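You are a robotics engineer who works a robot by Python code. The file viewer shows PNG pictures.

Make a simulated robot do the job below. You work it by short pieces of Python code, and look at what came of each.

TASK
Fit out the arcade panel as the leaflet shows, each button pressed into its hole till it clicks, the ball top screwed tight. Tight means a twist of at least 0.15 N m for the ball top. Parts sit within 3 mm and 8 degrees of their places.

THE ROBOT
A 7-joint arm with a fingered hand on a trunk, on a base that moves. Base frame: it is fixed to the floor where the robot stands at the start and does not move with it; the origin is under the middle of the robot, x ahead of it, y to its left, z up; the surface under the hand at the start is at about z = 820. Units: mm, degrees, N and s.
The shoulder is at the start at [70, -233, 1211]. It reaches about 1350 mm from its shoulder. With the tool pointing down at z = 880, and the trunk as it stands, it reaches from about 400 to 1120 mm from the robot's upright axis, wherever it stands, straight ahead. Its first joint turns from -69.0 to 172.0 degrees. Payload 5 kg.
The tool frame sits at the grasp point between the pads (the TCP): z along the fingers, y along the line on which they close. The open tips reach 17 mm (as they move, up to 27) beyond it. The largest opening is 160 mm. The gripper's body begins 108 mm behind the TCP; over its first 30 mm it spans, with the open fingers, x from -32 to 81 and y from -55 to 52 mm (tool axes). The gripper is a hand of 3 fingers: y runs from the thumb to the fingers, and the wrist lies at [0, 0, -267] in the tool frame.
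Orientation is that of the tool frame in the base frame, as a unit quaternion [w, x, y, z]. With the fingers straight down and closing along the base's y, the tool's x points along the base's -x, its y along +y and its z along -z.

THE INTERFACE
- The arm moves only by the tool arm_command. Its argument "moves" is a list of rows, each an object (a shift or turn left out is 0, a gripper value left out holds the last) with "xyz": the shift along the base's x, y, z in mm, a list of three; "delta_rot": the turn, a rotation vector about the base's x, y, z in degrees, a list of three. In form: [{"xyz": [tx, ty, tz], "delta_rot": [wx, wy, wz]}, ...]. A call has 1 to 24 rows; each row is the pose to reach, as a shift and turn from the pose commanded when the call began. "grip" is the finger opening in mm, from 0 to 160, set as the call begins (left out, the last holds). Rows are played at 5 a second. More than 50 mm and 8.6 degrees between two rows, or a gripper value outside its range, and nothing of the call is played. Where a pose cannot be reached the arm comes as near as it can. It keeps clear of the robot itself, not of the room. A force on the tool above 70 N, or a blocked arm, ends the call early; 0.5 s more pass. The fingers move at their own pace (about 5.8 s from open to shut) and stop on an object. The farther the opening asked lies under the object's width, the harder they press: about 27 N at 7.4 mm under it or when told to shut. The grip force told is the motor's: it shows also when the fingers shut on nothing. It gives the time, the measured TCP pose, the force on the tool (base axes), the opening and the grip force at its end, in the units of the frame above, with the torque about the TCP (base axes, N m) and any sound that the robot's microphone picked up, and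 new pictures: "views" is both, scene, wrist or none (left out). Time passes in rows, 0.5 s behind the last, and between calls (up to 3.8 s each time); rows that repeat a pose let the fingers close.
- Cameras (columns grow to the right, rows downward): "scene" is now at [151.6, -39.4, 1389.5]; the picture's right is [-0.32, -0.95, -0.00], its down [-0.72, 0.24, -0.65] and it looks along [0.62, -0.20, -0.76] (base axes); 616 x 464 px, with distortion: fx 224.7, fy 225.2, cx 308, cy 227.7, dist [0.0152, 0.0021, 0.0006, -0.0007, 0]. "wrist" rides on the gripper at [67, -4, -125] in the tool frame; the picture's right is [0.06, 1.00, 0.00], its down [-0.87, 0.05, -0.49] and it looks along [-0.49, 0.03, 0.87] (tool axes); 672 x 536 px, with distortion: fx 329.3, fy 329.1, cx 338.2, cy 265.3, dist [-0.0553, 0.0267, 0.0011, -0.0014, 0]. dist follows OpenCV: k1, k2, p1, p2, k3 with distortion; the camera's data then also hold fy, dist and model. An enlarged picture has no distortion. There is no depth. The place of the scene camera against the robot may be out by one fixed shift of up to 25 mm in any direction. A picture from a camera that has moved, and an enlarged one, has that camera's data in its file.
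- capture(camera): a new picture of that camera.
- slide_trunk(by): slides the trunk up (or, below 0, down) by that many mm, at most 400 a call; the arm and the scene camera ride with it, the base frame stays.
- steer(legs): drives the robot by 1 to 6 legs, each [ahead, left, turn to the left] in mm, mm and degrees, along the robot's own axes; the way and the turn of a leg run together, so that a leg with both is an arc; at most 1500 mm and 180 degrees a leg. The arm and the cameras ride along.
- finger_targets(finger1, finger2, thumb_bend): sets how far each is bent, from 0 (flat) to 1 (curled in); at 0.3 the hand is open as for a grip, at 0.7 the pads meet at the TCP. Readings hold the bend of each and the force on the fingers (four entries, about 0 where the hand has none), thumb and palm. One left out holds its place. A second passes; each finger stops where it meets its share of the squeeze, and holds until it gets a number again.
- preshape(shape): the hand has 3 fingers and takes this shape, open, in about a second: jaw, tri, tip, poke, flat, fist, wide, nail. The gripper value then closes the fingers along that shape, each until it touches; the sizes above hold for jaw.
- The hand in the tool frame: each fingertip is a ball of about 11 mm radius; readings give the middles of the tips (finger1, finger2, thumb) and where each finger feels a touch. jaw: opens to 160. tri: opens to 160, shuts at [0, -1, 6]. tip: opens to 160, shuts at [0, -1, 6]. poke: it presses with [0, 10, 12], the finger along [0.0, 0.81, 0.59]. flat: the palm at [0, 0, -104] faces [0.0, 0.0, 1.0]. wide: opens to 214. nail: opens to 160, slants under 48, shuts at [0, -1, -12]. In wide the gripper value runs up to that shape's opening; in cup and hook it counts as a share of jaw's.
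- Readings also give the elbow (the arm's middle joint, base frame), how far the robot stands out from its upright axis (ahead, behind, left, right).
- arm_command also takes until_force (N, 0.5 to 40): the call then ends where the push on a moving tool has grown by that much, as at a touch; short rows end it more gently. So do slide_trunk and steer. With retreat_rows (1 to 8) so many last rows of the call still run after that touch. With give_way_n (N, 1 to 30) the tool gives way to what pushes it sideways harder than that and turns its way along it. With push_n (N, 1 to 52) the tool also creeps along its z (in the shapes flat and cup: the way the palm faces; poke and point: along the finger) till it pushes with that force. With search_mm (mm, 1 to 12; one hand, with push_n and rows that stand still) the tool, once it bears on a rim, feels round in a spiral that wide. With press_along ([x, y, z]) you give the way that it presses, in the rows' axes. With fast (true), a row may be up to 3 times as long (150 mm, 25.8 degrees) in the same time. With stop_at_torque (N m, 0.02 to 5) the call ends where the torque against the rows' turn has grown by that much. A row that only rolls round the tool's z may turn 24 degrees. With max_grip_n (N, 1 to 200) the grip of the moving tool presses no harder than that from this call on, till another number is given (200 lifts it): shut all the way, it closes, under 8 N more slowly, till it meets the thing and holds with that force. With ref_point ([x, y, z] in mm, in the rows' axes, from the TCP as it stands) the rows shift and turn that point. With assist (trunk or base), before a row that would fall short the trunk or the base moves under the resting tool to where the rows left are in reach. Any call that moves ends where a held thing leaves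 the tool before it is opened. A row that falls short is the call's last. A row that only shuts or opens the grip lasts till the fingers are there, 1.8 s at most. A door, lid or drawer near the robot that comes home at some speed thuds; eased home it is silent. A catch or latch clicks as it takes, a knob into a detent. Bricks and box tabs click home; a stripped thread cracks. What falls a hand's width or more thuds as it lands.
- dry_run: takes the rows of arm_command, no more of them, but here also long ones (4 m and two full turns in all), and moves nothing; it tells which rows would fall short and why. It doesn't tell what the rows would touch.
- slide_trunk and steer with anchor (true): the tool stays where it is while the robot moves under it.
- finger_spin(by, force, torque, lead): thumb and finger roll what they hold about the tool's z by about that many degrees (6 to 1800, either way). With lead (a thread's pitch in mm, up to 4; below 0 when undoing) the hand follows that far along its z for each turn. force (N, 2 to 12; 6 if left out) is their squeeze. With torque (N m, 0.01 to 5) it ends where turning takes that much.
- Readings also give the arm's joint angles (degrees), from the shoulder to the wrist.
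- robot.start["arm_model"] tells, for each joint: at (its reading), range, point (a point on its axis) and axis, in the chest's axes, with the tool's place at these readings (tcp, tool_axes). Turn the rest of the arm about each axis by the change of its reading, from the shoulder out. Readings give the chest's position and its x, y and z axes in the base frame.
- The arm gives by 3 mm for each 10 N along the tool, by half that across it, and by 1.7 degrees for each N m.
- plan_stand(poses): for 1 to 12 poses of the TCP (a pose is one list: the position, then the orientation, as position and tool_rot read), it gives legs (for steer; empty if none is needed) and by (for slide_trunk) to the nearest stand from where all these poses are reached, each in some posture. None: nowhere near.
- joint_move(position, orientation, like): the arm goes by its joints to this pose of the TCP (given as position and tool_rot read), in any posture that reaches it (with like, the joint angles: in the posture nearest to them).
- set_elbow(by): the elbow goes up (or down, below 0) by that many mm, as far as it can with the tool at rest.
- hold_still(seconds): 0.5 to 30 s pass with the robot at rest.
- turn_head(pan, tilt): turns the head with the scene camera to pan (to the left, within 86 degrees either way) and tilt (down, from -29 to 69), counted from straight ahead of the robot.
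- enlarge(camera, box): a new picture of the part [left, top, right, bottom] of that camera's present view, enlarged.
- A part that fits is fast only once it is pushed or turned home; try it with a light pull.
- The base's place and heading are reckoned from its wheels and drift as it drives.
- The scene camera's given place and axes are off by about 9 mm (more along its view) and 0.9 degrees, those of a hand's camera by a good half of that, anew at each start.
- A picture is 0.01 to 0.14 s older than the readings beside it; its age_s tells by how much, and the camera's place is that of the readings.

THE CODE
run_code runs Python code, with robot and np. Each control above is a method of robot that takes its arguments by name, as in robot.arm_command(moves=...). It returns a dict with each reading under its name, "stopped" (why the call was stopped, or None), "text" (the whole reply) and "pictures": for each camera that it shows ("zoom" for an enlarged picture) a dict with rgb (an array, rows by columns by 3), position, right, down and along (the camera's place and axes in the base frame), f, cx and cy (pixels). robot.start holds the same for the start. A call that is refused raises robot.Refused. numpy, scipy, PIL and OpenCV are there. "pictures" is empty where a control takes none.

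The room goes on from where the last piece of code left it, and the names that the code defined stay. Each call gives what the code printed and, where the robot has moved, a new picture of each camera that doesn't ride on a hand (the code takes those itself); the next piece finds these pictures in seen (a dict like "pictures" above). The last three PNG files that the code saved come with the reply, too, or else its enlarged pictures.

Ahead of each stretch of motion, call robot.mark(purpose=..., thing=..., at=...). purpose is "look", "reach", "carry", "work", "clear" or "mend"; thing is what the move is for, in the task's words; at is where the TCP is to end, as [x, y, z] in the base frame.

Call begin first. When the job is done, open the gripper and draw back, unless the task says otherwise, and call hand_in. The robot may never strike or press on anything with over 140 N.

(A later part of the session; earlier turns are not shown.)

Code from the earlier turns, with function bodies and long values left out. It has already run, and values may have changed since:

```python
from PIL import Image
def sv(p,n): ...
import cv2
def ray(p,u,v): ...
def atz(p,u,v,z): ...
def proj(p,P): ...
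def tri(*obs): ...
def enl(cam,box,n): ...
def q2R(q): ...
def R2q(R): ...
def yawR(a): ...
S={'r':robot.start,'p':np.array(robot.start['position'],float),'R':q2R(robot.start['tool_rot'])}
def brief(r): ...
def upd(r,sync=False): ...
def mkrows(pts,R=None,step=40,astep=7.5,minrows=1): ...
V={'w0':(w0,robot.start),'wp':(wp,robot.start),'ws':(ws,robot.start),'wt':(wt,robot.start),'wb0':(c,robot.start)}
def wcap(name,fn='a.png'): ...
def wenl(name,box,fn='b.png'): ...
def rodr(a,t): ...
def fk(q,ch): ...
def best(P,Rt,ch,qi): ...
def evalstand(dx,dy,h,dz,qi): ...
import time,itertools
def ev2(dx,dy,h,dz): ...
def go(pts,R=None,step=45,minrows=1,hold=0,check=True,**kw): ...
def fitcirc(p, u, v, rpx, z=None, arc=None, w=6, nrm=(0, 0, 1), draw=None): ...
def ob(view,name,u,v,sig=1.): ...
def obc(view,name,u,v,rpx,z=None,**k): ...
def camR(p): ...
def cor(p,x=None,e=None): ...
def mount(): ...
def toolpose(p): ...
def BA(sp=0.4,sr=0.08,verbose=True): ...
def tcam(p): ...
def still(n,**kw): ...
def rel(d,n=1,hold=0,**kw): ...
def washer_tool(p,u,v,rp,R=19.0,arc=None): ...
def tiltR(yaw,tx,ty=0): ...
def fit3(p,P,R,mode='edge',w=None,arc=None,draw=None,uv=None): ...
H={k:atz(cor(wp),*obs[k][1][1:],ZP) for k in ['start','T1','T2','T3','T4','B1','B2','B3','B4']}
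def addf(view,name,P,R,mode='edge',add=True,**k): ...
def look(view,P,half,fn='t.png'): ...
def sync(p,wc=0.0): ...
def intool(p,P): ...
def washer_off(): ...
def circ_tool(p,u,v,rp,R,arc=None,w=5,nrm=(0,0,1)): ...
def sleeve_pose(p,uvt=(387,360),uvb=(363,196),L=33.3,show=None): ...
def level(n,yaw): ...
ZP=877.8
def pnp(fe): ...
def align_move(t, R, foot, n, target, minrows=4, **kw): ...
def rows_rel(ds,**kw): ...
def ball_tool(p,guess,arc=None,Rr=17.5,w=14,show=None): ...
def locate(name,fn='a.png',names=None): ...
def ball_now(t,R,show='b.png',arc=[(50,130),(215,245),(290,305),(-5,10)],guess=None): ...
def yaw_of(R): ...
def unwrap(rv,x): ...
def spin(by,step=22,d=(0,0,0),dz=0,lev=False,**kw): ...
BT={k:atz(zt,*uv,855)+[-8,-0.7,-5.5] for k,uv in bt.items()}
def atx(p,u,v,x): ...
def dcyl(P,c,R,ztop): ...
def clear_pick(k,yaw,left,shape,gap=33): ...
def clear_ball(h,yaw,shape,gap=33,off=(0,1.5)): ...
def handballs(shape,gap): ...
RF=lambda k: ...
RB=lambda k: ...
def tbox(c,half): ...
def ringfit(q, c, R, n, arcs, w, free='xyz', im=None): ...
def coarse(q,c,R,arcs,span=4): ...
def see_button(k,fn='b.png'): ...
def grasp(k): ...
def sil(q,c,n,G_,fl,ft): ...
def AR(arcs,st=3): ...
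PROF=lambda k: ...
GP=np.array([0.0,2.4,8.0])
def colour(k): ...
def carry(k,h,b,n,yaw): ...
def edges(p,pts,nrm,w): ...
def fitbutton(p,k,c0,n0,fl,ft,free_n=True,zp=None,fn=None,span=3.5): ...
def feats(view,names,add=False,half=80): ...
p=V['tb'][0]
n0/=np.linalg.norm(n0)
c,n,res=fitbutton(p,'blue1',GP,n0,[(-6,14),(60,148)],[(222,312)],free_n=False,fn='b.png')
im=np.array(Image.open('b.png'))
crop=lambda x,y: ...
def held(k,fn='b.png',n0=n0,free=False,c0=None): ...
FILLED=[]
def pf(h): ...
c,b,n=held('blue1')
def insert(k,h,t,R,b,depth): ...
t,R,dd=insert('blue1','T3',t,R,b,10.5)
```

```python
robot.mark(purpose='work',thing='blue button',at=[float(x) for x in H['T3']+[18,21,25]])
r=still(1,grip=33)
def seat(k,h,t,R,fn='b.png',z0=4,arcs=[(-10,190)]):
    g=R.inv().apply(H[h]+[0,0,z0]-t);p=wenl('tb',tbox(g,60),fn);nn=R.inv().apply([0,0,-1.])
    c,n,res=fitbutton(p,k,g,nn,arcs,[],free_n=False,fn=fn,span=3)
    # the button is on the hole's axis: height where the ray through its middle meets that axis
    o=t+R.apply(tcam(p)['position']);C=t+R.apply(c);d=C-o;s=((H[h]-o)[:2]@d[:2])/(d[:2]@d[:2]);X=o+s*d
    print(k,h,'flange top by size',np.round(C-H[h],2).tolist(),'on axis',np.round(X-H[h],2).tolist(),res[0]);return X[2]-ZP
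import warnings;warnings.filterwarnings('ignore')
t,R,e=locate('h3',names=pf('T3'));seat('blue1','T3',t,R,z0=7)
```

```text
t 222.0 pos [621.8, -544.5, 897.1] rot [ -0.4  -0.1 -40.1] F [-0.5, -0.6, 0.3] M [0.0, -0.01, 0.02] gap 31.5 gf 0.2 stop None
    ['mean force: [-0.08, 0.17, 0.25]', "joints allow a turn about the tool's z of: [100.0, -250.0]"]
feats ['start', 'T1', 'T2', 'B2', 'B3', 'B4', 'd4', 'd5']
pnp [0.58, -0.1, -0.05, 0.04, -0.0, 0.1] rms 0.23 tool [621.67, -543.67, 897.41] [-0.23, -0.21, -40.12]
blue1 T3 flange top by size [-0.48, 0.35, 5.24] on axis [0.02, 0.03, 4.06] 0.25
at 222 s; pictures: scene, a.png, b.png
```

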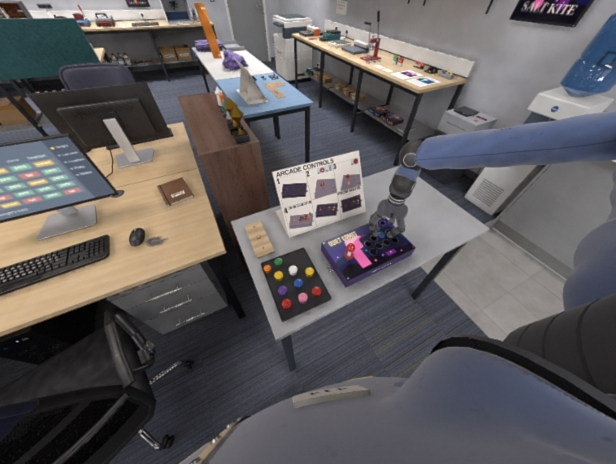

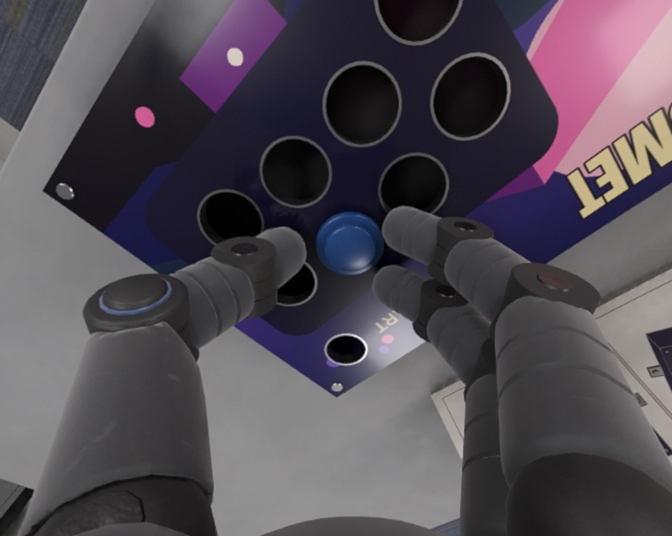

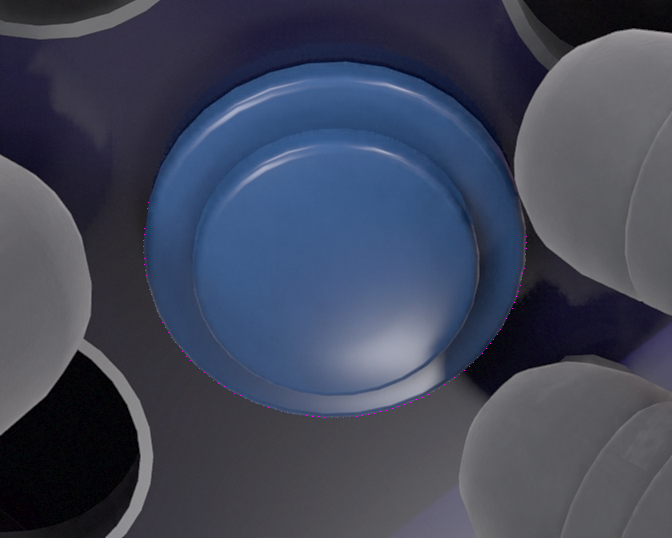

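```python
def to_press(h,t,R,tilt=8):
    th=np.array(S['r']['fingertips'][2]);th[0]=0;th[2]=5.1
    S['p']=t.copy();S['R']=R;Rt=tiltR(yaw_of(R),tilt);T=H[h]+[0,0,15+12]-Rt.apply(th)
    up=max(t[2]+4,ZP+15+17.5)
    return go([np.r_[t[:2]+(T-t)[:2]*0.15,up],T],Rt,minrows=4)
def press(F=25,depth=22):
    r=rows_rel([[0,0,-z] for z in np.arange(3,depth+.1,2.5)],until_force=F);print(r['finger forces'],r['fingertips']);return r
r=to_press('T3',t,R)
r=press(25)
t,R,e=locate('h4',names=pf('T3'));print('thumb bottom',t+R.apply(r['fingertips'][2])-[0,0,12]-H['T3'])
p=wenl('tb',[215,180,350,300],'b.png')
```

```text
t 223.3 pos [642.7, -520.0, 913.5] rot [  7.3  -2.5 -40.2] F [0.6, 0.3, -0.5] M [-0.01, -0.01, 0.01] gap 31.5 gf 0.0 stop None
    ["joints allow a turn about the tool's z of: [100.0, -250.0]"]
t 225.3 pos [641.9, -518.8, 908.3] rot [  6.2  -2.  -40.3] F [0.5, -0.3, 8.7] M [-0.24, 0.2, 0.02] gap 30.9 gf 0.1 stop stopped in row 8: the force on the tool changed by as much as was asked; the commanded pose now lies on the row's line, as far along as the tool got
    ['touch: [-, -, [-1.7, -31.6, 18.9]]', "joints allow a turn about the tool's z of: [100.0, -250.0]", 'heard: snap', "stopped in row 8: the force on the tool changed by as much as was asked; the commanded pose now lies on the row's line, as far along as the tool got"]
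[0.1, 0.0, 0.0, 0.1, 9.3, 0.1] [[15.0, 26.8, 7.0], [-15.0, 27.2, 7.2], [-0.2, -28.6, 4.9]]
feats ['start', 'T1', 'T2', 'B2', 'B3', 'B4', 'd4', 'd5']
pnp [-0.24, 0.86, 0.21, 0.02, 0.11, 0.09] rms 0.22 tool [642.31, -518.68, 908.25] [6.33, -1.98, -40.27]
thumb bottom [ 0.4  0.3 10.4]
at 225 s; pictures: scene, a.png, b.png
```

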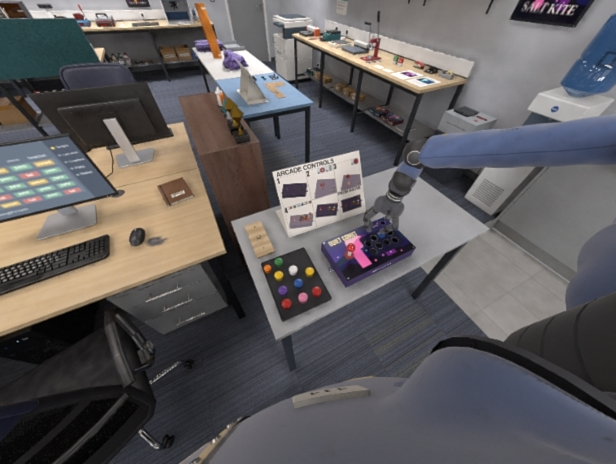

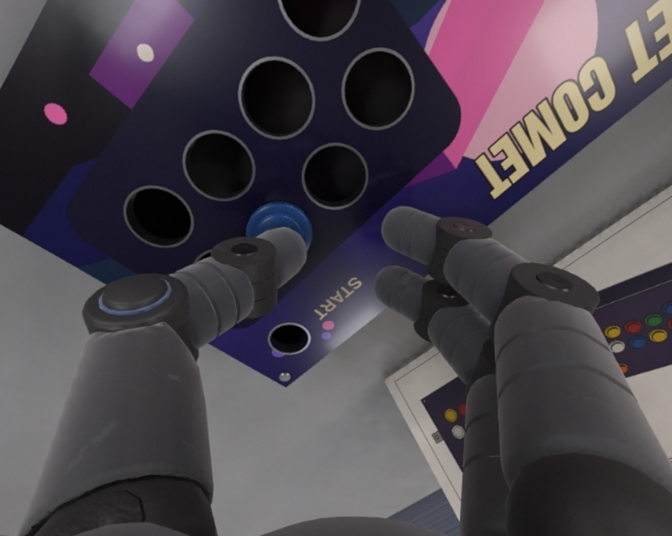

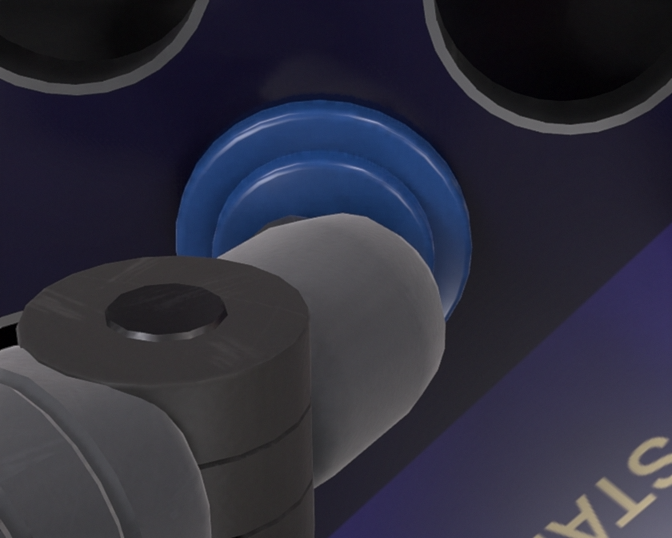

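```python
FILLED.append('T3');LEFT=[k for k in BT if k!='blue1']
def clear_pick(k,yaw,left,gap=32):
    hb=handballs('jaw',gap-(7 if k=='orange' else 0));P=BT[k]+yawR(yaw).apply(hb[:,:3]-GP);d=99
    for j in left:
        if j!=k:
            s=3 if j=='orange' else 0
            d=min(d,(dcyl(P,BT[j],16.6-s,849.7)-hb[:,3]).min(),(dcyl(P,BT[j],12.3-s,854)-hb[:,3]).min())
    return d
left=list(LEFT)
for k in ['white','blue2','yel1','red1','green','yel2','orange','red2']:
    print(k.ljust(7),{y:round(clear_pick(k,y,left)) for y in range(-60,51,10)});left.remove(k)
GP=np.array([0.4,2.8,8.0])
def approach(k,yaw,grip=34):
    sync(V['tb'][0]);S['R']=q2R(S['r']['tool_rot']);P0=S['p'].copy();Rk=yawR(yaw);G=BT[k]-Rk.apply(GP)
    robot.mark(purpose='reach',thing=colour(k),at=[float(x) for x in G])
    T=G+[0,0,26];mid=P0+(T-P0)*(-361-P0[1])/(T[1]-P0[1]);mid[2]=992;u=(T-P0)*[1,1,0];u/=np.linalg.norm(u)
    r=go([P0+[0,0,20],P0+[0,0,50]+u*8,mid,T-u*12+[0,0,45],T],Rk,minrows=15,grip=grip,max_grip_n=20);print(r['joint angles']);return r
def see_button(k,fn='b.png'):
    p=wcap('tmp','a.png');tt=(np.array(S['r']['position'])+toolpose(p)[0])/2;R=toolpose(p)[1];g=R.inv().apply(BT[k]-tt)
    p=wenl('tb',tbox(g+[0,0,8],58),fn);nn=R.inv().apply([0,0,-1.])
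    c,_,res=fitbutton(p,k,g,nn,[(10,150)],[(226,308)],free_n=False,zp=g[2],fn=fn,span=4.5)
    print(k,'expected',g,'seen',c,'res',res,'base',tt+R.apply(c),'cmd-meas',S['p']-tt);S['p']=tt;return c,R
r=approach('white',-48)
c,R=see_button('white')
```

```text
white   {-60: 9, -50: 10, -40: 6, -30: 3, -20: 3, -10: 4, 0: 6, 10: 6, 20: 3, 30: 3, 40: 4, 50: 6}
blue2   {-60: 7, -50: 12, -40: 9, -30: 7, -20: 5, -10: 6, 0: 8, 10: 9, 20: 6, 30: 5, 40: 5, 50: 2}
yel1    {-60: 33, -50: 38, -40: 43, -30: 49, -20: 54, -10: 53, 0: 49, 10: 44, 20: 39, 30: 34, 40: 29, 50: 25}
red1    {-60: 9, -50: 5, -40: 1, -30: -1, -20: -2, -10: -1, 0: 2, 10: 2, 20: -1, 30: -2, 40: -2, 50: 0}
green   {-60: 15, -50: 10, -40: 6, -30: 2, -20: -1, -10: -2, 0: -1, 10: 1, 20: 4, 30: 0, 40: -2, 50: -2}
yel2    {-60: 3, -50: 6, -40: 3, -30: 1, -20: 1, -10: 3, 0: 6, 10: 11, 20: 15, 30: 15, 40: 11, 50: 7}
orange  {-60: 53, -50: 56, -40: 60, -30: 65, -20: 70, -10: 75, 0: 80, 10: 78, 20: 74, 30: 70, 40: 65, 50: 59}
red2    {-60: -3, -50: -2, -40: 1, -30: 5, -20: 7, -10: 5, 0: 3, 10: 4, 20: 6, 30: 10, 40: 13, 50: 8}
t 228.7 pos [599.5, -132.8, 879.6] rot [  1.2  -0.5 -48.1] F [0.4, -0.4, 0.6] M [0.0, 0.0, 0.0] gap 32.2 gf 0.1 stop None
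    ["joints allow a turn about the tool's z of: [50.0, -300.0]"]
[85.0, 35.0, -113.3, 116.4, -67.1, -16.0, 127.0]
white expected [-0.4  0.9 31. ] seen [ 1.1  0.7 29.9] res [0.24, 0.23] base [ 599.9 -131.7  849.8] cmd-meas [-0.6 -1.4  3. ]
at 229 s; pictures: scene, a.png, b.png
```

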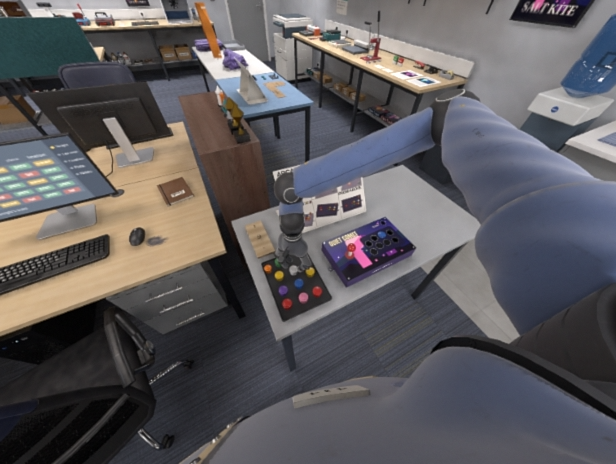

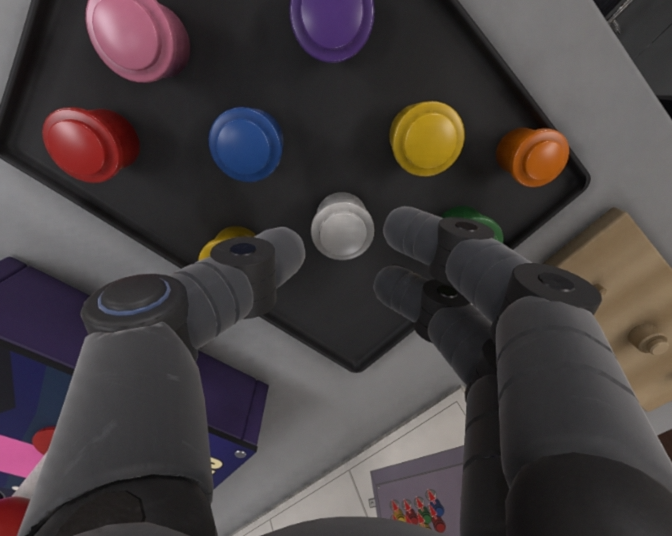

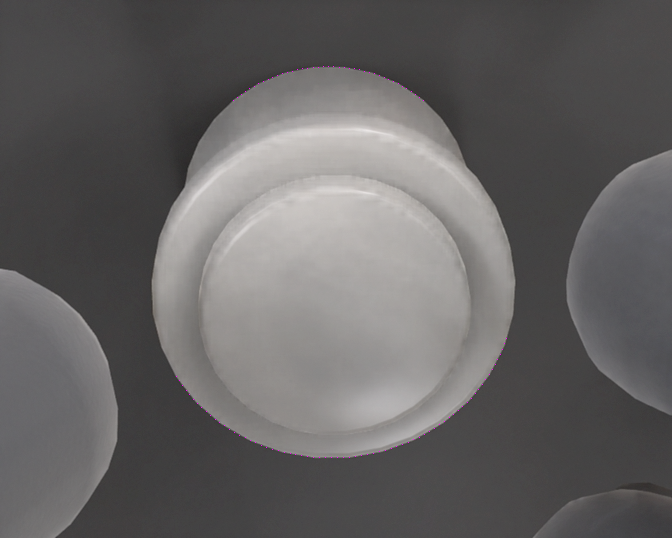

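```python
def grasp(k,c,R,gp=None):
    gp=GP if gp is None else gp
    B=S['p']+R.apply(c);S['R']=R;Rk=yawR(yaw_of(R));T=B-Rk.apply(gp);d=T-S['p']
    go([S['p']+d*[.85,.85,.45],T],Rk,minrows=3)
    nn=q2R(S['r']['tool_rot']).inv().apply([0,0,-1.]);c1,b1,_=held(k,'c.png',n0=nn)
    r=still(1,grip=0,max_grip_n=9);print(r['fingertips'],r['finger forces'])
    c,b,n=held(k,n0=nn)
    c2,n2,res=fitbutton(V['tb'][0],k,c,nn,[(-6,14),(60,148)] if k!='orange' else [(68,135)],[(226,308)] if k!='orange' else [(226,290)],free_n=True,zp=c1[2],span=.4);print('tilt change if height kept',np.degrees(n2-nn)[:2],res)
    return c,b,n
c,b,n=grasp('white',c,R)
```

```text
t 229.8 pos [598.4, -133.5, 857.6] rot [  0.   -0.4 -48. ] F [0.3, 0.9, -0.3] M [-0.08, 0.02, 0.0] gap 32.2 gf 0.0 stop None
    ["joints allow a turn about the tool's z of: [50.0, -300.0]"]
held flange [0.8 3.1 9.1] foot [ 1.   3.1 31.6] tilt [ 0.3 -0.1] res [0.24, 0.23]
t 231.0 pos [598.5, -133.8, 857.7] rot [ -0.1  -0.2 -48. ] F [-0.4, 0.2, 0.3] M [-0.04, -0.03, -0.02] gap 22.6 gf 9.0 stop None
    ['mean force: [-0.34, 0.09, 0.55]', 'touch: [[10.5, 15.1, 8.3], [-10.5, 15.5, 9.3], [1.6, -14.0, 8.6]]', "joints allow a turn about the tool's z of: [50.0, -300.0]"]
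[[14.7, 22.1, 5.7], [-15.4, 22.1, 5.6], [0.0, -22.7, 5.8]] [4.8, 3.8, 0.0, 0.0, 8.2, 0.0]
held flange [0.5 2.7 8.8] foot [ 0.6  2.7 31.3] tilt [ 0.3 -0.1] res [0.25, 0.25]
tilt change if height kept [0.9 0.6] [0.25, 0.24]
at 231 s; pictures: scene, c.png, b.png
```

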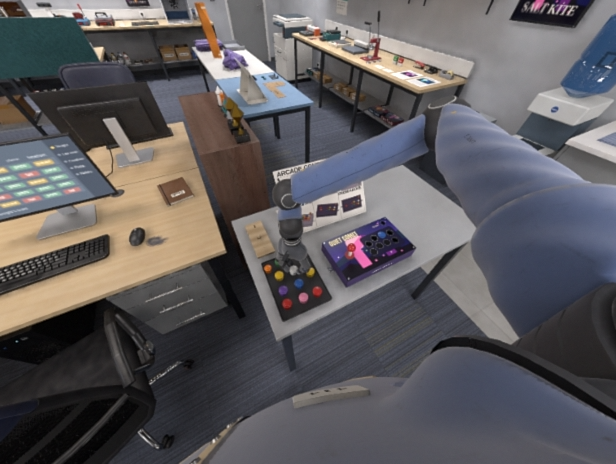

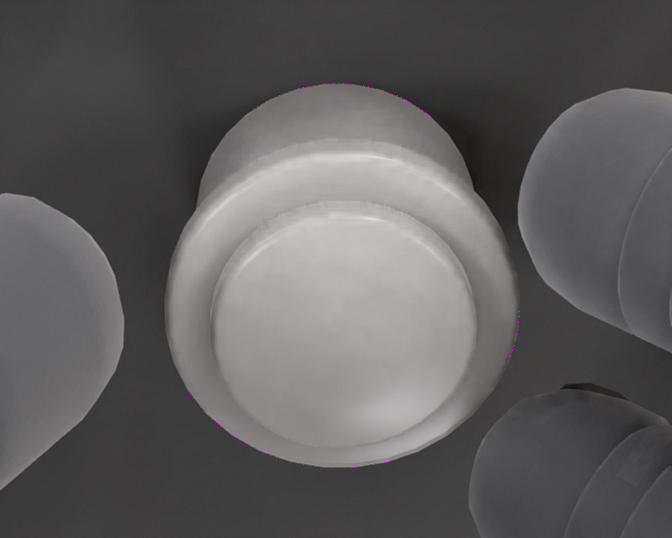

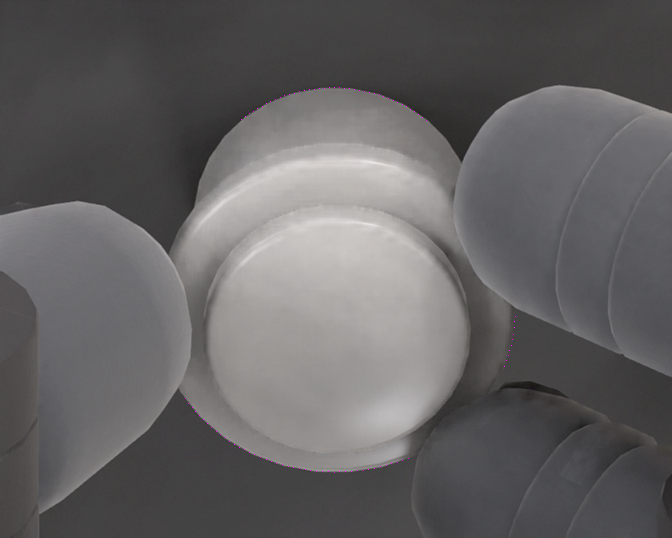

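```python
def maxdepth(h,yaw,b,gaps=(22,32)):
    hb=np.vstack([handballs('jaw',g) for g in gaps]);nails=[]
    for g in gaps:
        g=(g-33)/2;nails+=[[x,-32-g,17,2] for x in (-5,0,5)]+[[x+s,28+g,16.5,2] for x in (-15,15) for s in (-4,0,4)]
    hb=np.vstack([hb,nails]);Q=yawR(yaw).apply(hb[:,:3]-b)
    for dep in np.arange(12,0,-.5):
        P=H[h]-[0,0,dep]+Q;d=(P[:,2]-ZP-hb[:,3]).min()
        for j in FILLED:
            s=3 if j=='start' else 0
            d=min(d,(dcyl(P,H[j],16.6-s,ZP+3.7)-hb[:,3]).min(),(dcyl(P,H[j],12.3-s,ZP+8)-hb[:,3]).min())
        if d>1.2: return float(dep)
    return 0
def carry(k,h,b,n,yaw):
    sync(V['tb'][0],0.4);S['R']=q2R(S['r']['tool_rot']);P0=S['p'].copy();Rt=level(n,yaw);T=H[h]+[0,0,7.5]-Rt.apply(b)
    robot.mark(purpose='carry',thing=colour(k),at=[float(x) for x in T-[0,0,15]])
    mid=P0+(T-P0)*(-361-P0[1])/(T[1]-P0[1]);mid[2]=1000;u=(T-P0)*[1,1,0];u/=np.linalg.norm(u)
    r=go([P0+[0,0,32],P0+[0,0,58]+u*6,mid,T-u*10+[0,0,42],T-u*1+[0,0,12],T],Rt,minrows=16);print(r['joint angles'],r['finger forces']);return r
def hover(k,h,c,n):
    t,R,e=locate('h2',names=pf(h));c,b,n=held(k,n0=n,c0=c);d=t+R.apply(b)-H[h];print('foot-hole',np.round(d,2).tolist(),'axis',np.degrees(R.apply(n))[:2]);return t,R,c,b,d
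print({y:maxdepth('T4',y,b) for y in range(-60,31,10)})
r=carry('white','T4',b,n,-48)
t,R,c,b,d=hover('white','T4',c,n)
```

```text
{-60: 7.5, -50: 3.5, -40: 3.5, -30: 3.5, -20: 3.5, -10: 7.0, 0: 9.0, 10: 7.0, 20: 3.5, 30: 3.5}
t 235.6 pos [622.1, -581.3, 916.6] rot [  0.1  -0.2 -47.9] F [-0.3, 0.7, 0.3] M [-0.02, 0.02, 0.01] gap 22.5 gf 8.8 stop None
    ['touch: [[11.0, 14.9, 7.7], [-9.2, 14.7, 7.7], [1.1, -14.1, 9.5]]', "joints allow a turn about the tool's z of: [90.0, -250.0]"]
[93.5, 72.3, -117.5, 104.0, -65.9, -5.2, 78.3] [4.8, 3.7, 0.0, 0.1, 7.5, 0.0]
feats ['T2', 'B3', 'B4', 'd5']
pnp [-0.92, 1.54, -1.16, 0.08, 0.06, 0.07] rms 0.19 tool [621.59, -581.4, 916.57] [0.22, -0.28, -47.87]
held flange [0.7 2.7 8.6] foot [ 0.9  2.7 31.1] tilt [0.4 0.1] res [0.25, 0.52]
foot-hole [-0.36, 1.94, 7.71] axis [0.2 0.4]
at 236 s; pictures: scene, a.png, b.png
```

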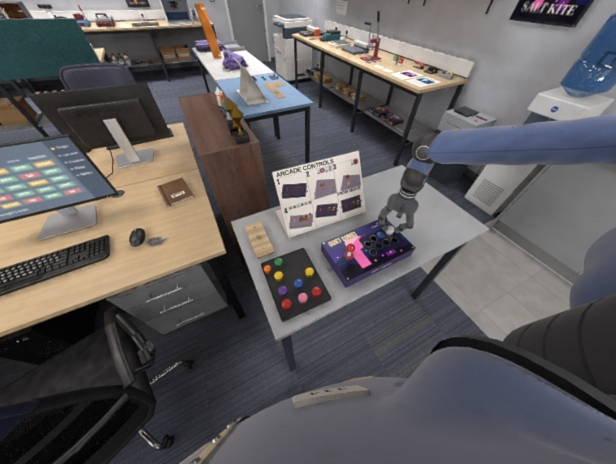

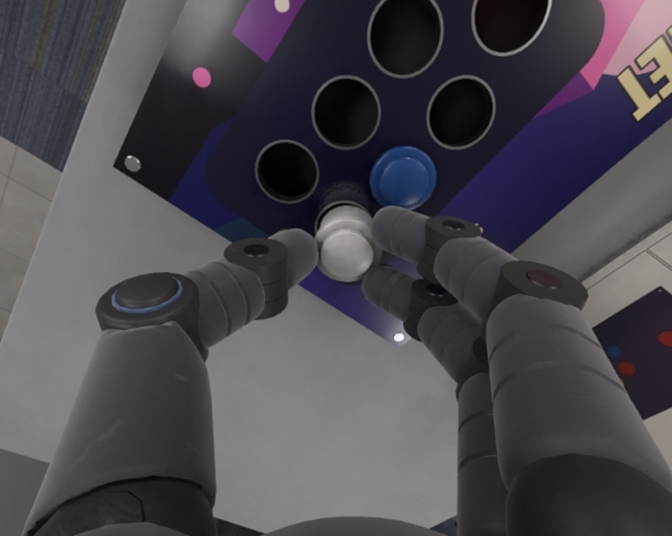

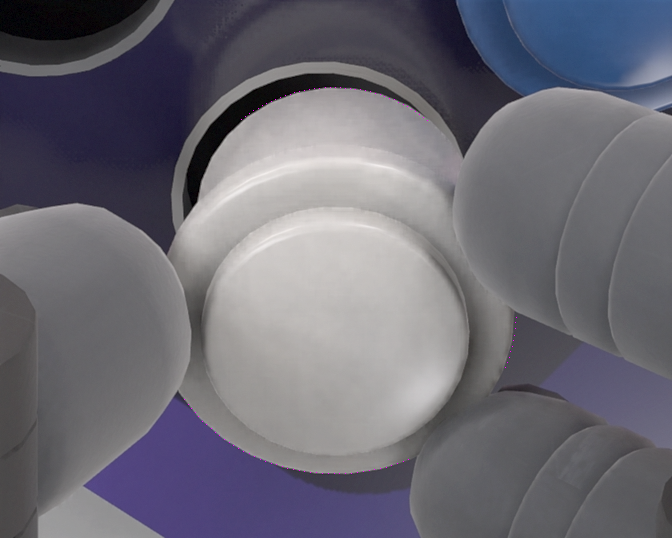

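```python
def lineup(h,t,R,b,n,yaw=None):
    S['p']=t.copy();S['R']=R;Rt=level(n,yaw_of(R) if yaw is None else yaw)
    return go([H[h]+[0,0,2.5]-Rt.apply(b)],Rt,minrows=2)
r=lineup('T4',t,R,b,n,-63)
t,R,c,b,d=hover('white','T4',c,n)
dep=maxdepth('T4',-63,b);print(dep)
if np.hypot(*d[:2])<1.5: t,R,dd=insert('white','T4',t,R,b,dep)
```

```text
t 237.4 pos [620.0, -585.1, 914.0] rot [ -0.1  -0.4 -62.9] F [-0.4, 0.5, -0.2] M [0.0, 0.0, 0.01] gap 22.5 gf 8.9 stop None
    ['touch: [[11.7, 15.3, 8.3], [-9.9, 15.1, 9.4], [1.4, -14.2, 8.8]]', "joints allow a turn about the tool's z of: [80.0, -270.0]"]
feats ['T2', 'B3', 'B4', 'd4', 'd5']
pnp [0.44, 0.73, -0.85, 0.04, -0.02, 0.09] rms 0.19 tool [620.13, -583.75, 913.18] [0.01, -0.41, -62.92]
held flange [0.8 2.7 8.5] foot [ 1.   2.7 31. ] tilt [0.3 0. ] res [0.24, 0.88]
foot-hole [-1.31, -0.94, 4.35] axis [0.2 0.1]
7.5
at 237 s; pictures: scene, a.png, b.png
```

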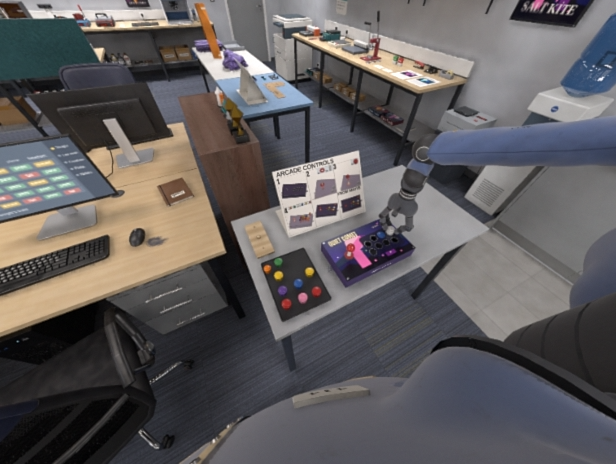

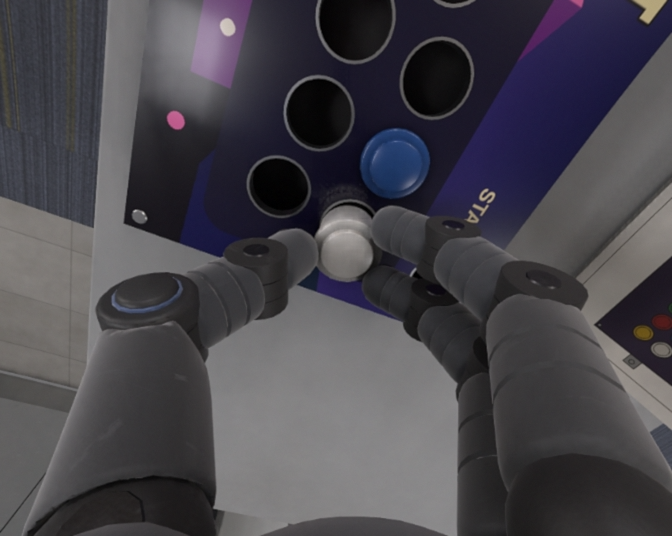

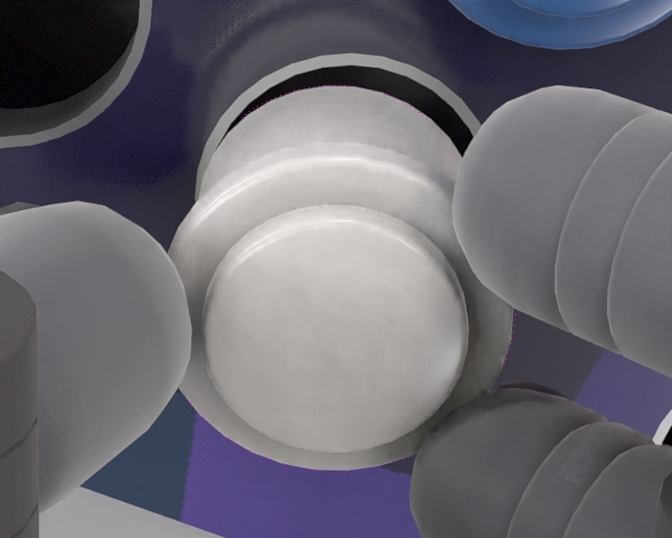

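```python
t,R,dd=insert('white','T4',t,R,b,7.5)
```

```text
t 238.9 pos [622.4, -583.2, 900.1] rot [ -0.2  -0.4 -62.9] F [-1.2, -0.1, 0.1] M [0.04, 0.04, 0.02] gap 22.5 gf 9.6 stop None
    ['touch: [[11.0, 15.0, 8.3], [-10.4, 14.8, 9.2], [0.9, -15.4, 8.9]]', "joints allow a turn about the tool's z of: [80.0, -270.0]"]
[5.3, 3.0, 0.0, 0.0, 8.3, 0.0]
feats ['T2', 'B3', 'B4', 'd4', 'd5']
pnp [-1.16, 0.74, 0.33, 0.05, 0.04, 0.0] rms 0.21 tool [621.85, -582.88, 900.87] [-0.18, -0.31, -62.91]
foot-hole [0.31, -0.13, -7.97]
at 239 s; pictures: scene, a.png, b.png
```

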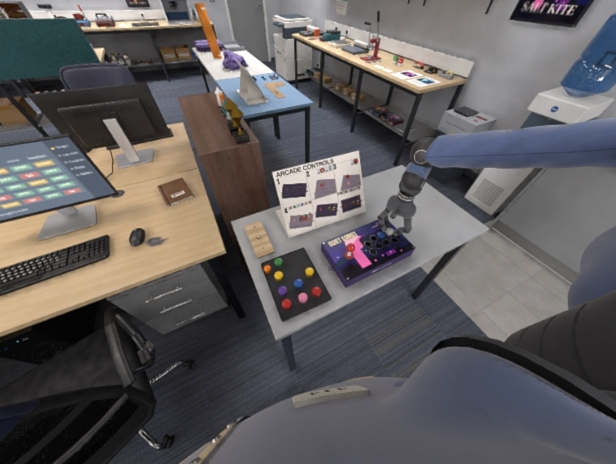

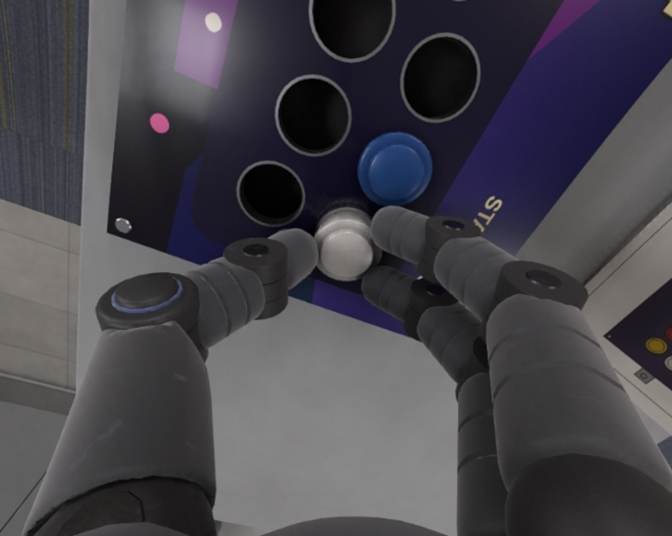

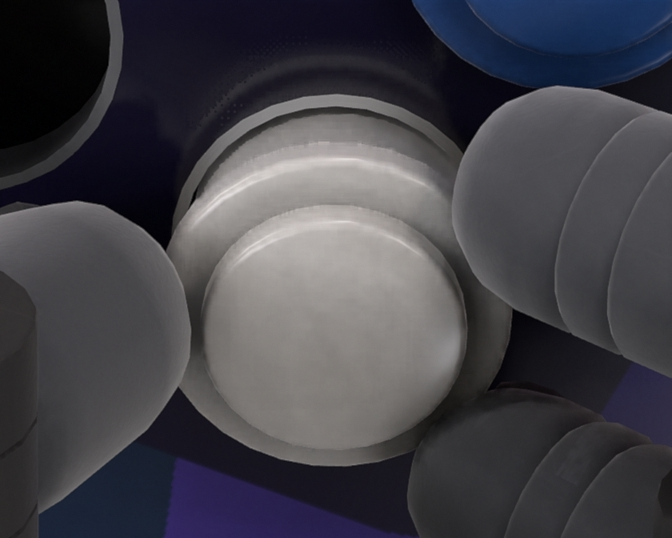

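```python
def to_press(h,t,R,tilt=8):
    th=np.array([0,S['r']['fingertips'][2][1]-3,18.9])
    S['p']=t.copy();S['R']=R;Rt=tiltR(yaw_of(R),tilt);T=H[h]+[0,0,15]-Rt.apply(th)
    up=max(t[2]+4,ZP+15+19)
    return go([np.r_[t[:2]+(T-t)[:2]*0.15,up],T],Rt,minrows=4)
SNAP={'T3':True}
def finish(k,h,F=25):
    robot.mark(purpose='work',thing=colour(k),at=[float(x) for x in H[h]+[0,0,8]-tiltR(yaw_of(S['R']),8).apply([0,-31.5,18.9])])
    still(1,grip=33 if k!='orange' else 26)
    t,R,e=locate('h3',names=pf(h));z=seat(k,h,t,R,fn='c.png',z0=5)
    if not -1<z<8: print('NOT DOWN');return False
    to_press(h,t,R);r=press(F,25)
    t,R,e=locate('h4',names=pf(h));print('nail',t+R.apply([0,r['fingertips'][2][1]-3,18.9])-H[h]);wenl('tb',[215,180,350,300],'b.png')
    SNAP[h]='snap' in r['text']
    if SNAP[h]: FILLED.append(h);LEFT.remove(k)
    return SNAP[h]
print(finish('white','T4'))
```

```text
t 240.0 pos [622.7, -583.1, 900.1] rot [ -0.1  -0.4 -62.9] F [0.2, 0.3, 0.0] M [0.01, -0.01, -0.04] gap 33.0 gf 0.1 stop None
    ['mean force: [-0.29, -0.03, 0.16]', "joints allow a turn about the tool's z of: [80.0, -270.0]"]
feats ['T2', 'B3', 'B4', 'd4', 'd5']
pnp [-1.14, 0.71, -0.12, 0.05, 0.04, 0.01] rms 0.21 tool [622.15, -582.8, 900.47] [-0.13, -0.39, -62.91]
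white T4 flange top by size [-0.58, 0.48, 5.11] on axis [-0.17, -0.12, 3.63] 0.23
t 241.2 pos [648.6, -571.0, 915.7] rot [  6.9  -4.7 -62.8] F [0.3, -0.1, 0.2] M [-0.02, 0.06, 0.0] gap 33.6 gf 0.1 stop None
    ["joints allow a turn about the tool's z of: [80.0, -260.0]"]
t 243.4 pos [650.6, -569.0, 908.8] rot [  6.3  -4.2 -62.8] F [1.3, -0.4, 7.3] M [-0.1, 0.15, -0.02] gap 31.0 gf 0.1 stop stopped in row 9: the force on the tool changed by as much as was asked; the commanded pose now lies on the row's line, as far along as the tool got
    ['touch: [-, -, [2.8, -32.5, 19.4]]', "joints allow a turn about the tool's z of: [80.0, -260.0]", 'heard: snap', "stopped in row 9: the force on the tool changed by as much as was asked; the commanded pose now lies on the row's line, as far along as the tool got"]
[0.1, 0.0, 0.0, 0.0, 7.7, 0.0] [[15.1, 27.0, 5.7], [-14.9, 27.9, 5.4], [0.4, -28.6, 5.2]]
feats ['T2', 'B3', 'B4', 'd4', 'd5']
pnp [0.41, -0.07, -0.24, -0.01, 0.0, 0.04] rms 0.21 tool [650.07, -568.35, 908.87] [6.17, -4.05, -62.75]
nail [ 0.7 -0.9  8.4]
True
at 243 s; pictures: scene, c.png, a.png, b.png
```

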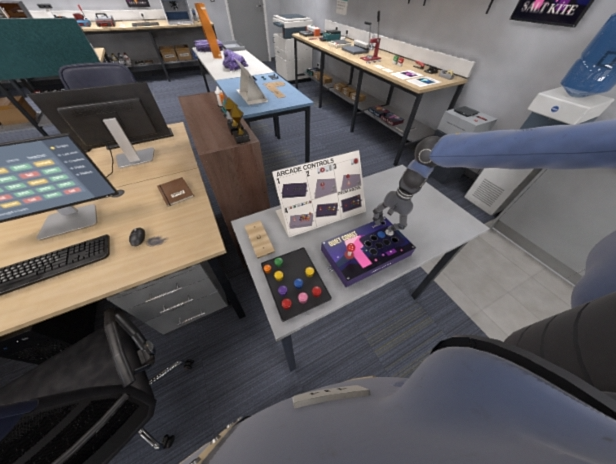

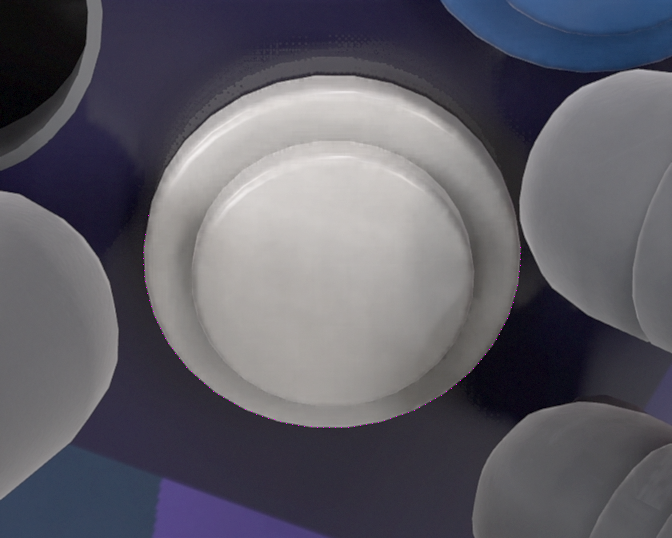

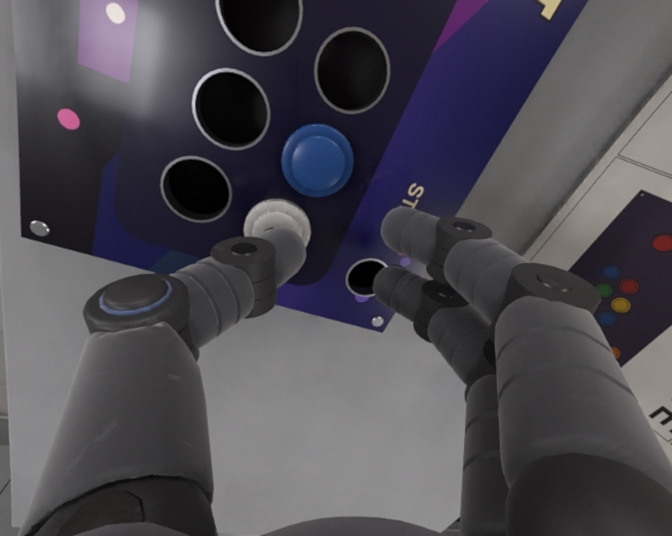

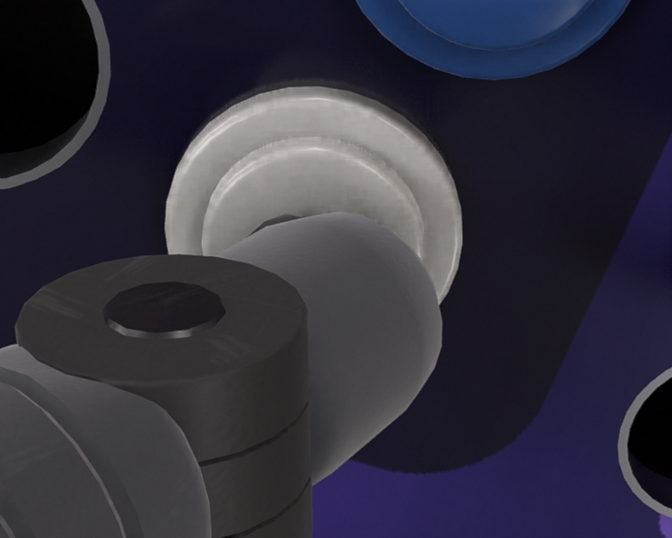

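```python
from functools import lru_cache
bb=np.array([0.6,2.8,31.])
@lru_cache(None)
def opts(h,filled):
    global FILLED
    keep=FILLED;FILLED=list(filled);o={y:maxdepth(h,y,bb) for y in range(-65,46,5)};FILLED=keep;return o
def near(h,f): return tuple(sorted(j for j in f if np.linalg.norm(H[j]-H[h])<62))
res=[]
for perm in itertools.permutations(['T1','T2','B1','B2','B3','B4']):
    f=['T3','T4'];ds=[]
    for h in perm: ds.append(min(9,max(opts(h,near(h,f)).values())));f.append(h)
    res.append((min(ds),sum(ds),perm))
res.sort(key=lambda x:(-x[0],-x[1]))
print(res[:8])
for perm in [res[0][2],('T2','T1','B3','B2','B4','B1'),('B1','T2','T1','B3','B2','B4')]:
    f=['T3','T4'];print(perm)
    for h in perm: print('  ',h,{y:d for y,d in opts(h,near(h,f)).items() if d>=6});f.append(h)
for k in ['yel1','blue2','red1','green','yel2','orange','red2']: print(k.ljust(7),{y:round(clear_pick(k,y,LEFT)) for y in range(-60,51,10)})
```

```text
[(9, 54, ('T1', 'T2', 'B4', 'B3', 'B2', 'B1')), (9, 54, ('T1', 'B1', 'B4', 'B3', 'B2', 'T2')), (9, 54, ('T1', 'B4', 'T2', 'B3', 'B2', 'B1')), (9, 54, ('T1', 'B4', 'B1', 'B3', 'B2', 'T2')), (9, 54, ('T1', 'B4', 'B3', 'T2', 'B2', 'B1')), (9, 54, ('T1', 'B4', 'B3', 'B1', 'B2', 'T2')), (9, 54, ('T1', 'B4', 'B3', 'B2', 'T2', 'B1')), (9, 54, ('T1', 'B4', 'B3', 'B2', 'B1', 'T2'))]
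('T1', 'T2', 'B4', 'B3', 'B2', 'B1')
   T1 {-65: 10.5, -60: 10.5, -55: 10.5, -50: 10.5, -45: 10.5, -40: 10.5, -35: 10.5, -30: 10.5, -25: 10.5, -20: 10.5, -15: 10.5, -10: 10.5, -5: 10.5, 0: 10.5, 5: 10.5, 10: 10.5, 15: 10.5, 20: 10.5, 25: 10.5, 30: 10.5, 35: 10.5, 40: 10.5, 45: 10.5}
   T2 {-65: 10.5, -60: 10.5, -55: 10.5, -50: 10.5, -45: 10.5, -40: 10.5, -35: 8.5, -30: 7.5, 40: 7.0, 45: 6.0}
   B4 {-30: 7.5, -25: 8.5, -20: 10.5, -15: 10.5, -10: 10.5, -5: 10.5, 0: 10.5, 5: 10.5, 10: 10.5, 15: 10.5, 20: 10.5, 25: 10.5, 30: 10.5, 35: 10.5, 40: 10.5, 45: 10.5}
   B3 {30: 7.0, 35: 8.0, 40: 10.5, 45: 10.5}
   B2 {-30: 7.5, -25: 7.0, 40: 7.0, 45: 10.5}
   B1 {-30: 7.5, -25: 8.5, -20: 10.5, -15: 10.5, -10: 10.5, -5: 7.0}
('T2', 'T1', 'B3', 'B2', 'B4', 'B1')
   T2 {-65: 10.5, -60: 10.5, -55: 10.5, -50: 10.5, -45: 10.5, -40: 10.5, -35: 10.5, -30: 8.0, -25: 7.0, 40: 7.0, 45: 10.5}
   T1 {-65: 10.5, -60: 10.5, -55: 10.5, -50: 10.5, -45: 10.5, -40: 10.5, -35: 10.5, -30: 10.5, -25: 10.5, -20: 10.5, -15: 10.5, -10: 10.5, -5: 7.0}
   B3 {-30: 7.5, -25: 8.5, -20: 10.5, -15: 10.5, -10: 10.5, -5: 10.5, 0: 10.5, 5: 10.5, 10: 10.5, 15: 10.5, 20: 10.5, 25: 10.5, 30: 10.5, 35: 10.5, 40: 10.5, 45: 10.5}
   B2 {-30: 7.5, -25: 7.0, 40: 7.0, 45: 10.5}
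   B4 {-10: 6.5, -5: 7.5, 0: 8.5, 5: 7.5, 10: 6.5}
   B1 {-30: 7.5, -25: 8.5, -20: 10.5, -15: 10.5, -10: 10.5, -5: 7.0}
('B1', 'T2', 'T1', 'B3', 'B2', 'B4')
   B1 {-65: 10.5, -60: 10.5, -55: 10.5, -50: 10.5, -45: 10.5, -40: 10.5, -35: 10.5, -30: 10.5, -25: 10.5, -20: 10.5, -15: 10.5, -10: 10.5, -5: 10.5, 0: 10.5, 5: 10.5, 10: 10.5, 15: 10.5, 20: 10.5, 25: 10.5, 30: 10.5, 35: 10.5, 40: 10.5, 45: 10.5}
   T2 {-65: 10.5, -60: 10.5, -55: 10.5, -50: 10.5, -45: 10.5, -40: 10.5, -35: 10.5, -30: 8.0, -25: 7.0, 40: 7.0, 45: 10.5}
   T1 {-60: 7.0, -55: 10.5, -50: 10.5, -45: 10.5, -40: 10.5, -35: 10.5, -30: 10.5, -25: 10.5, -20: 10.5, -15: 10.5, -10: 10.5, -5: 7.0}
   B3 {-30: 7.5, -25: 8.5, -20: 10.5, -15: 10.5, -10: 10.5, -5: 10.5, 0: 10.5, 5: 10.5, 10: 10.5, 15: 10.5, 20: 10.5, 25: 10.5, 30: 10.5, 35: 10.5, 40: 10.5, 45: 10.5}
   B2 {-30: 7.5, 40: 7.0, 45: 6.0}
   B4 {-10: 6.5, -5: 7.5, 0: 8.5, 5: 7.5, 10: 6.5}
yel1    {-60: 31, -50: 26, -40: 21, -30: 17, -20: 13, -10: 9, 0: 7, 10: 7, 20: 8, 30: 11, 40: 9, 50: 7}
blue2   {-60: 7, -50: 12, -40: 10, -30: 7, -20: 6, -10: 6, 0: 8, 10: 9, 20: 7, 30: 6, 40: 6, 50: 3}
red1    {-60: 9, -50: 5, -40: 1, -30: -1, -20: -2, -10: -1, 0: 2, 10: 3, 20: 0, 30: -2, 40: -2, 50: 0}
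green   {-60: 15, -50: 11, -40: 7, -30: 2, -20: 0, -10: -2, 0: -1, 10: 1, 20: 4, 30: 1, 40: -1, 50: -2}
yel2    {-60: 4, -50: 7, -40: 3, -30: 1, -20: 1, -10: 3, 0: 6, 10: 10, 20: 14, 30: 15, 40: 11, 50: 8}
orange  {-60: 0, -50: -1, -40: 1, -30: 3, -20: 6, -10: 2, 0: -1, 10: -3, 20: -4, 30: -3, 40: 0, 50: 4}
red2    {-60: -3, -50: -2, -40: 0, -30: 4, -20: 7, -10: 4, 0: 3, 10: 4, 20: 6, 30: 10, 40: 12, 50: 7}
at 243 s; pictures: none, as the robot has not moved
```

```python
def approach(k,yaw,grip=34):
    sync(V['tb'][0]);S['p'][2]-=0.3*max(0,S['r']['force'][2]);P0=S['p'].copy();Rk=yawR(yaw);G=BT[k]-Rk.apply(GP)
    robot.mark(purpose='reach',thing=colour(k),at=[float(x) for x in G])
    T=G+[0,0,26];mid=P0+(T-P0)*(-361-P0[1])/(T[1]-P0[1]);mid[2]=992;u=(T-P0)*[1,1,0];u/=np.linalg.norm(u)
    r=go([P0+[0,0,25],P0+[0,0,60]+u*8,mid,T-u*12+[0,0,45],T],Rk,minrows=15,grip=grip,max_grip_n=20);print(r['joint angles']);return r
def pick(k,yaw,grip=34,gp=None):
    r=approach(k,yaw,grip)
    assert not r['stopped']
    c,R=see_button(k)
    assert np.linalg.norm(S['p']+R.apply(c)-BT[k])<4.5,'button not where expected'
    return grasp(k,c,R,gp)
for k in BT: BT[k][2]=849.2
c,b,n=pick('yel1',-55)
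```

```text
t 247.2 pos [567.5, -193.2, 880.9] rot [ -0.1   0.  -54.9] F [-0.9, 2.0, -0.4] M [0.0, -0.04, -0.01] gap 33.1 gf 0.0 stop None
    ["joints allow a turn about the tool's z of: [40.0, -310.0]"]
[85.4, 41.4, -114.6, 121.0, -67.7, -17.2, 131.9]
yel1 expected [-2.4  4.6 32.9] seen [ 0.5  4.2 32.2] res [0.24, 0.22] base [ 570.2 -190.5  849.9] cmd-meas [ 3.1 -1.3  1.1]
t 248.1 pos [570.1, -193.4, 858.7] rot [ -0.1   0.  -54.9] F [-0.1, -0.4, -0.5] M [0.0, -0.01, -0.01] gap 33.1 gf 0.0 stop None
    ["joints allow a turn about the tool's z of: [40.0, -310.0]"]
held flange [1.7 2.4 9.3] foot [ 1.7  2.5 31.8] tilt [0.1 0.2] res [0.25, 0.25]
t 249.4 pos [569.3, -193.8, 859.8] rot [ -0.1   0.  -54.9] F [0.0, -0.8, 0.0] M [0.01, 0.05, -0.03] gap 21.9 gf 9.0 stop None
    ['mean force: [-0.13, 0.07, 0.72]', 'touch: [[10.9, 16.3, 9.8], [-9.8, 15.5, 8.7], [1.1, -13.2, 9.6]]', "joints allow a turn about the tool's z of: [40.0, -310.0]"]
[[14.9, 22.5, 7.2], [-14.8, 21.2, 7.0], [-0.7, -22.4, 5.5]] [4.5, 3.3, 0.0, 0.0, 7.7, 0.1]
held flange [1.1 2.7 9.4] foot [ 1.1  2.7 31.9] tilt [0.1 0.1] res [0.27, 0.26]
tilt change if height kept [-0.2  0.5] [0.25, 0.23]
at 249 s; pictures: scene, a.png, c.png, b.png
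```

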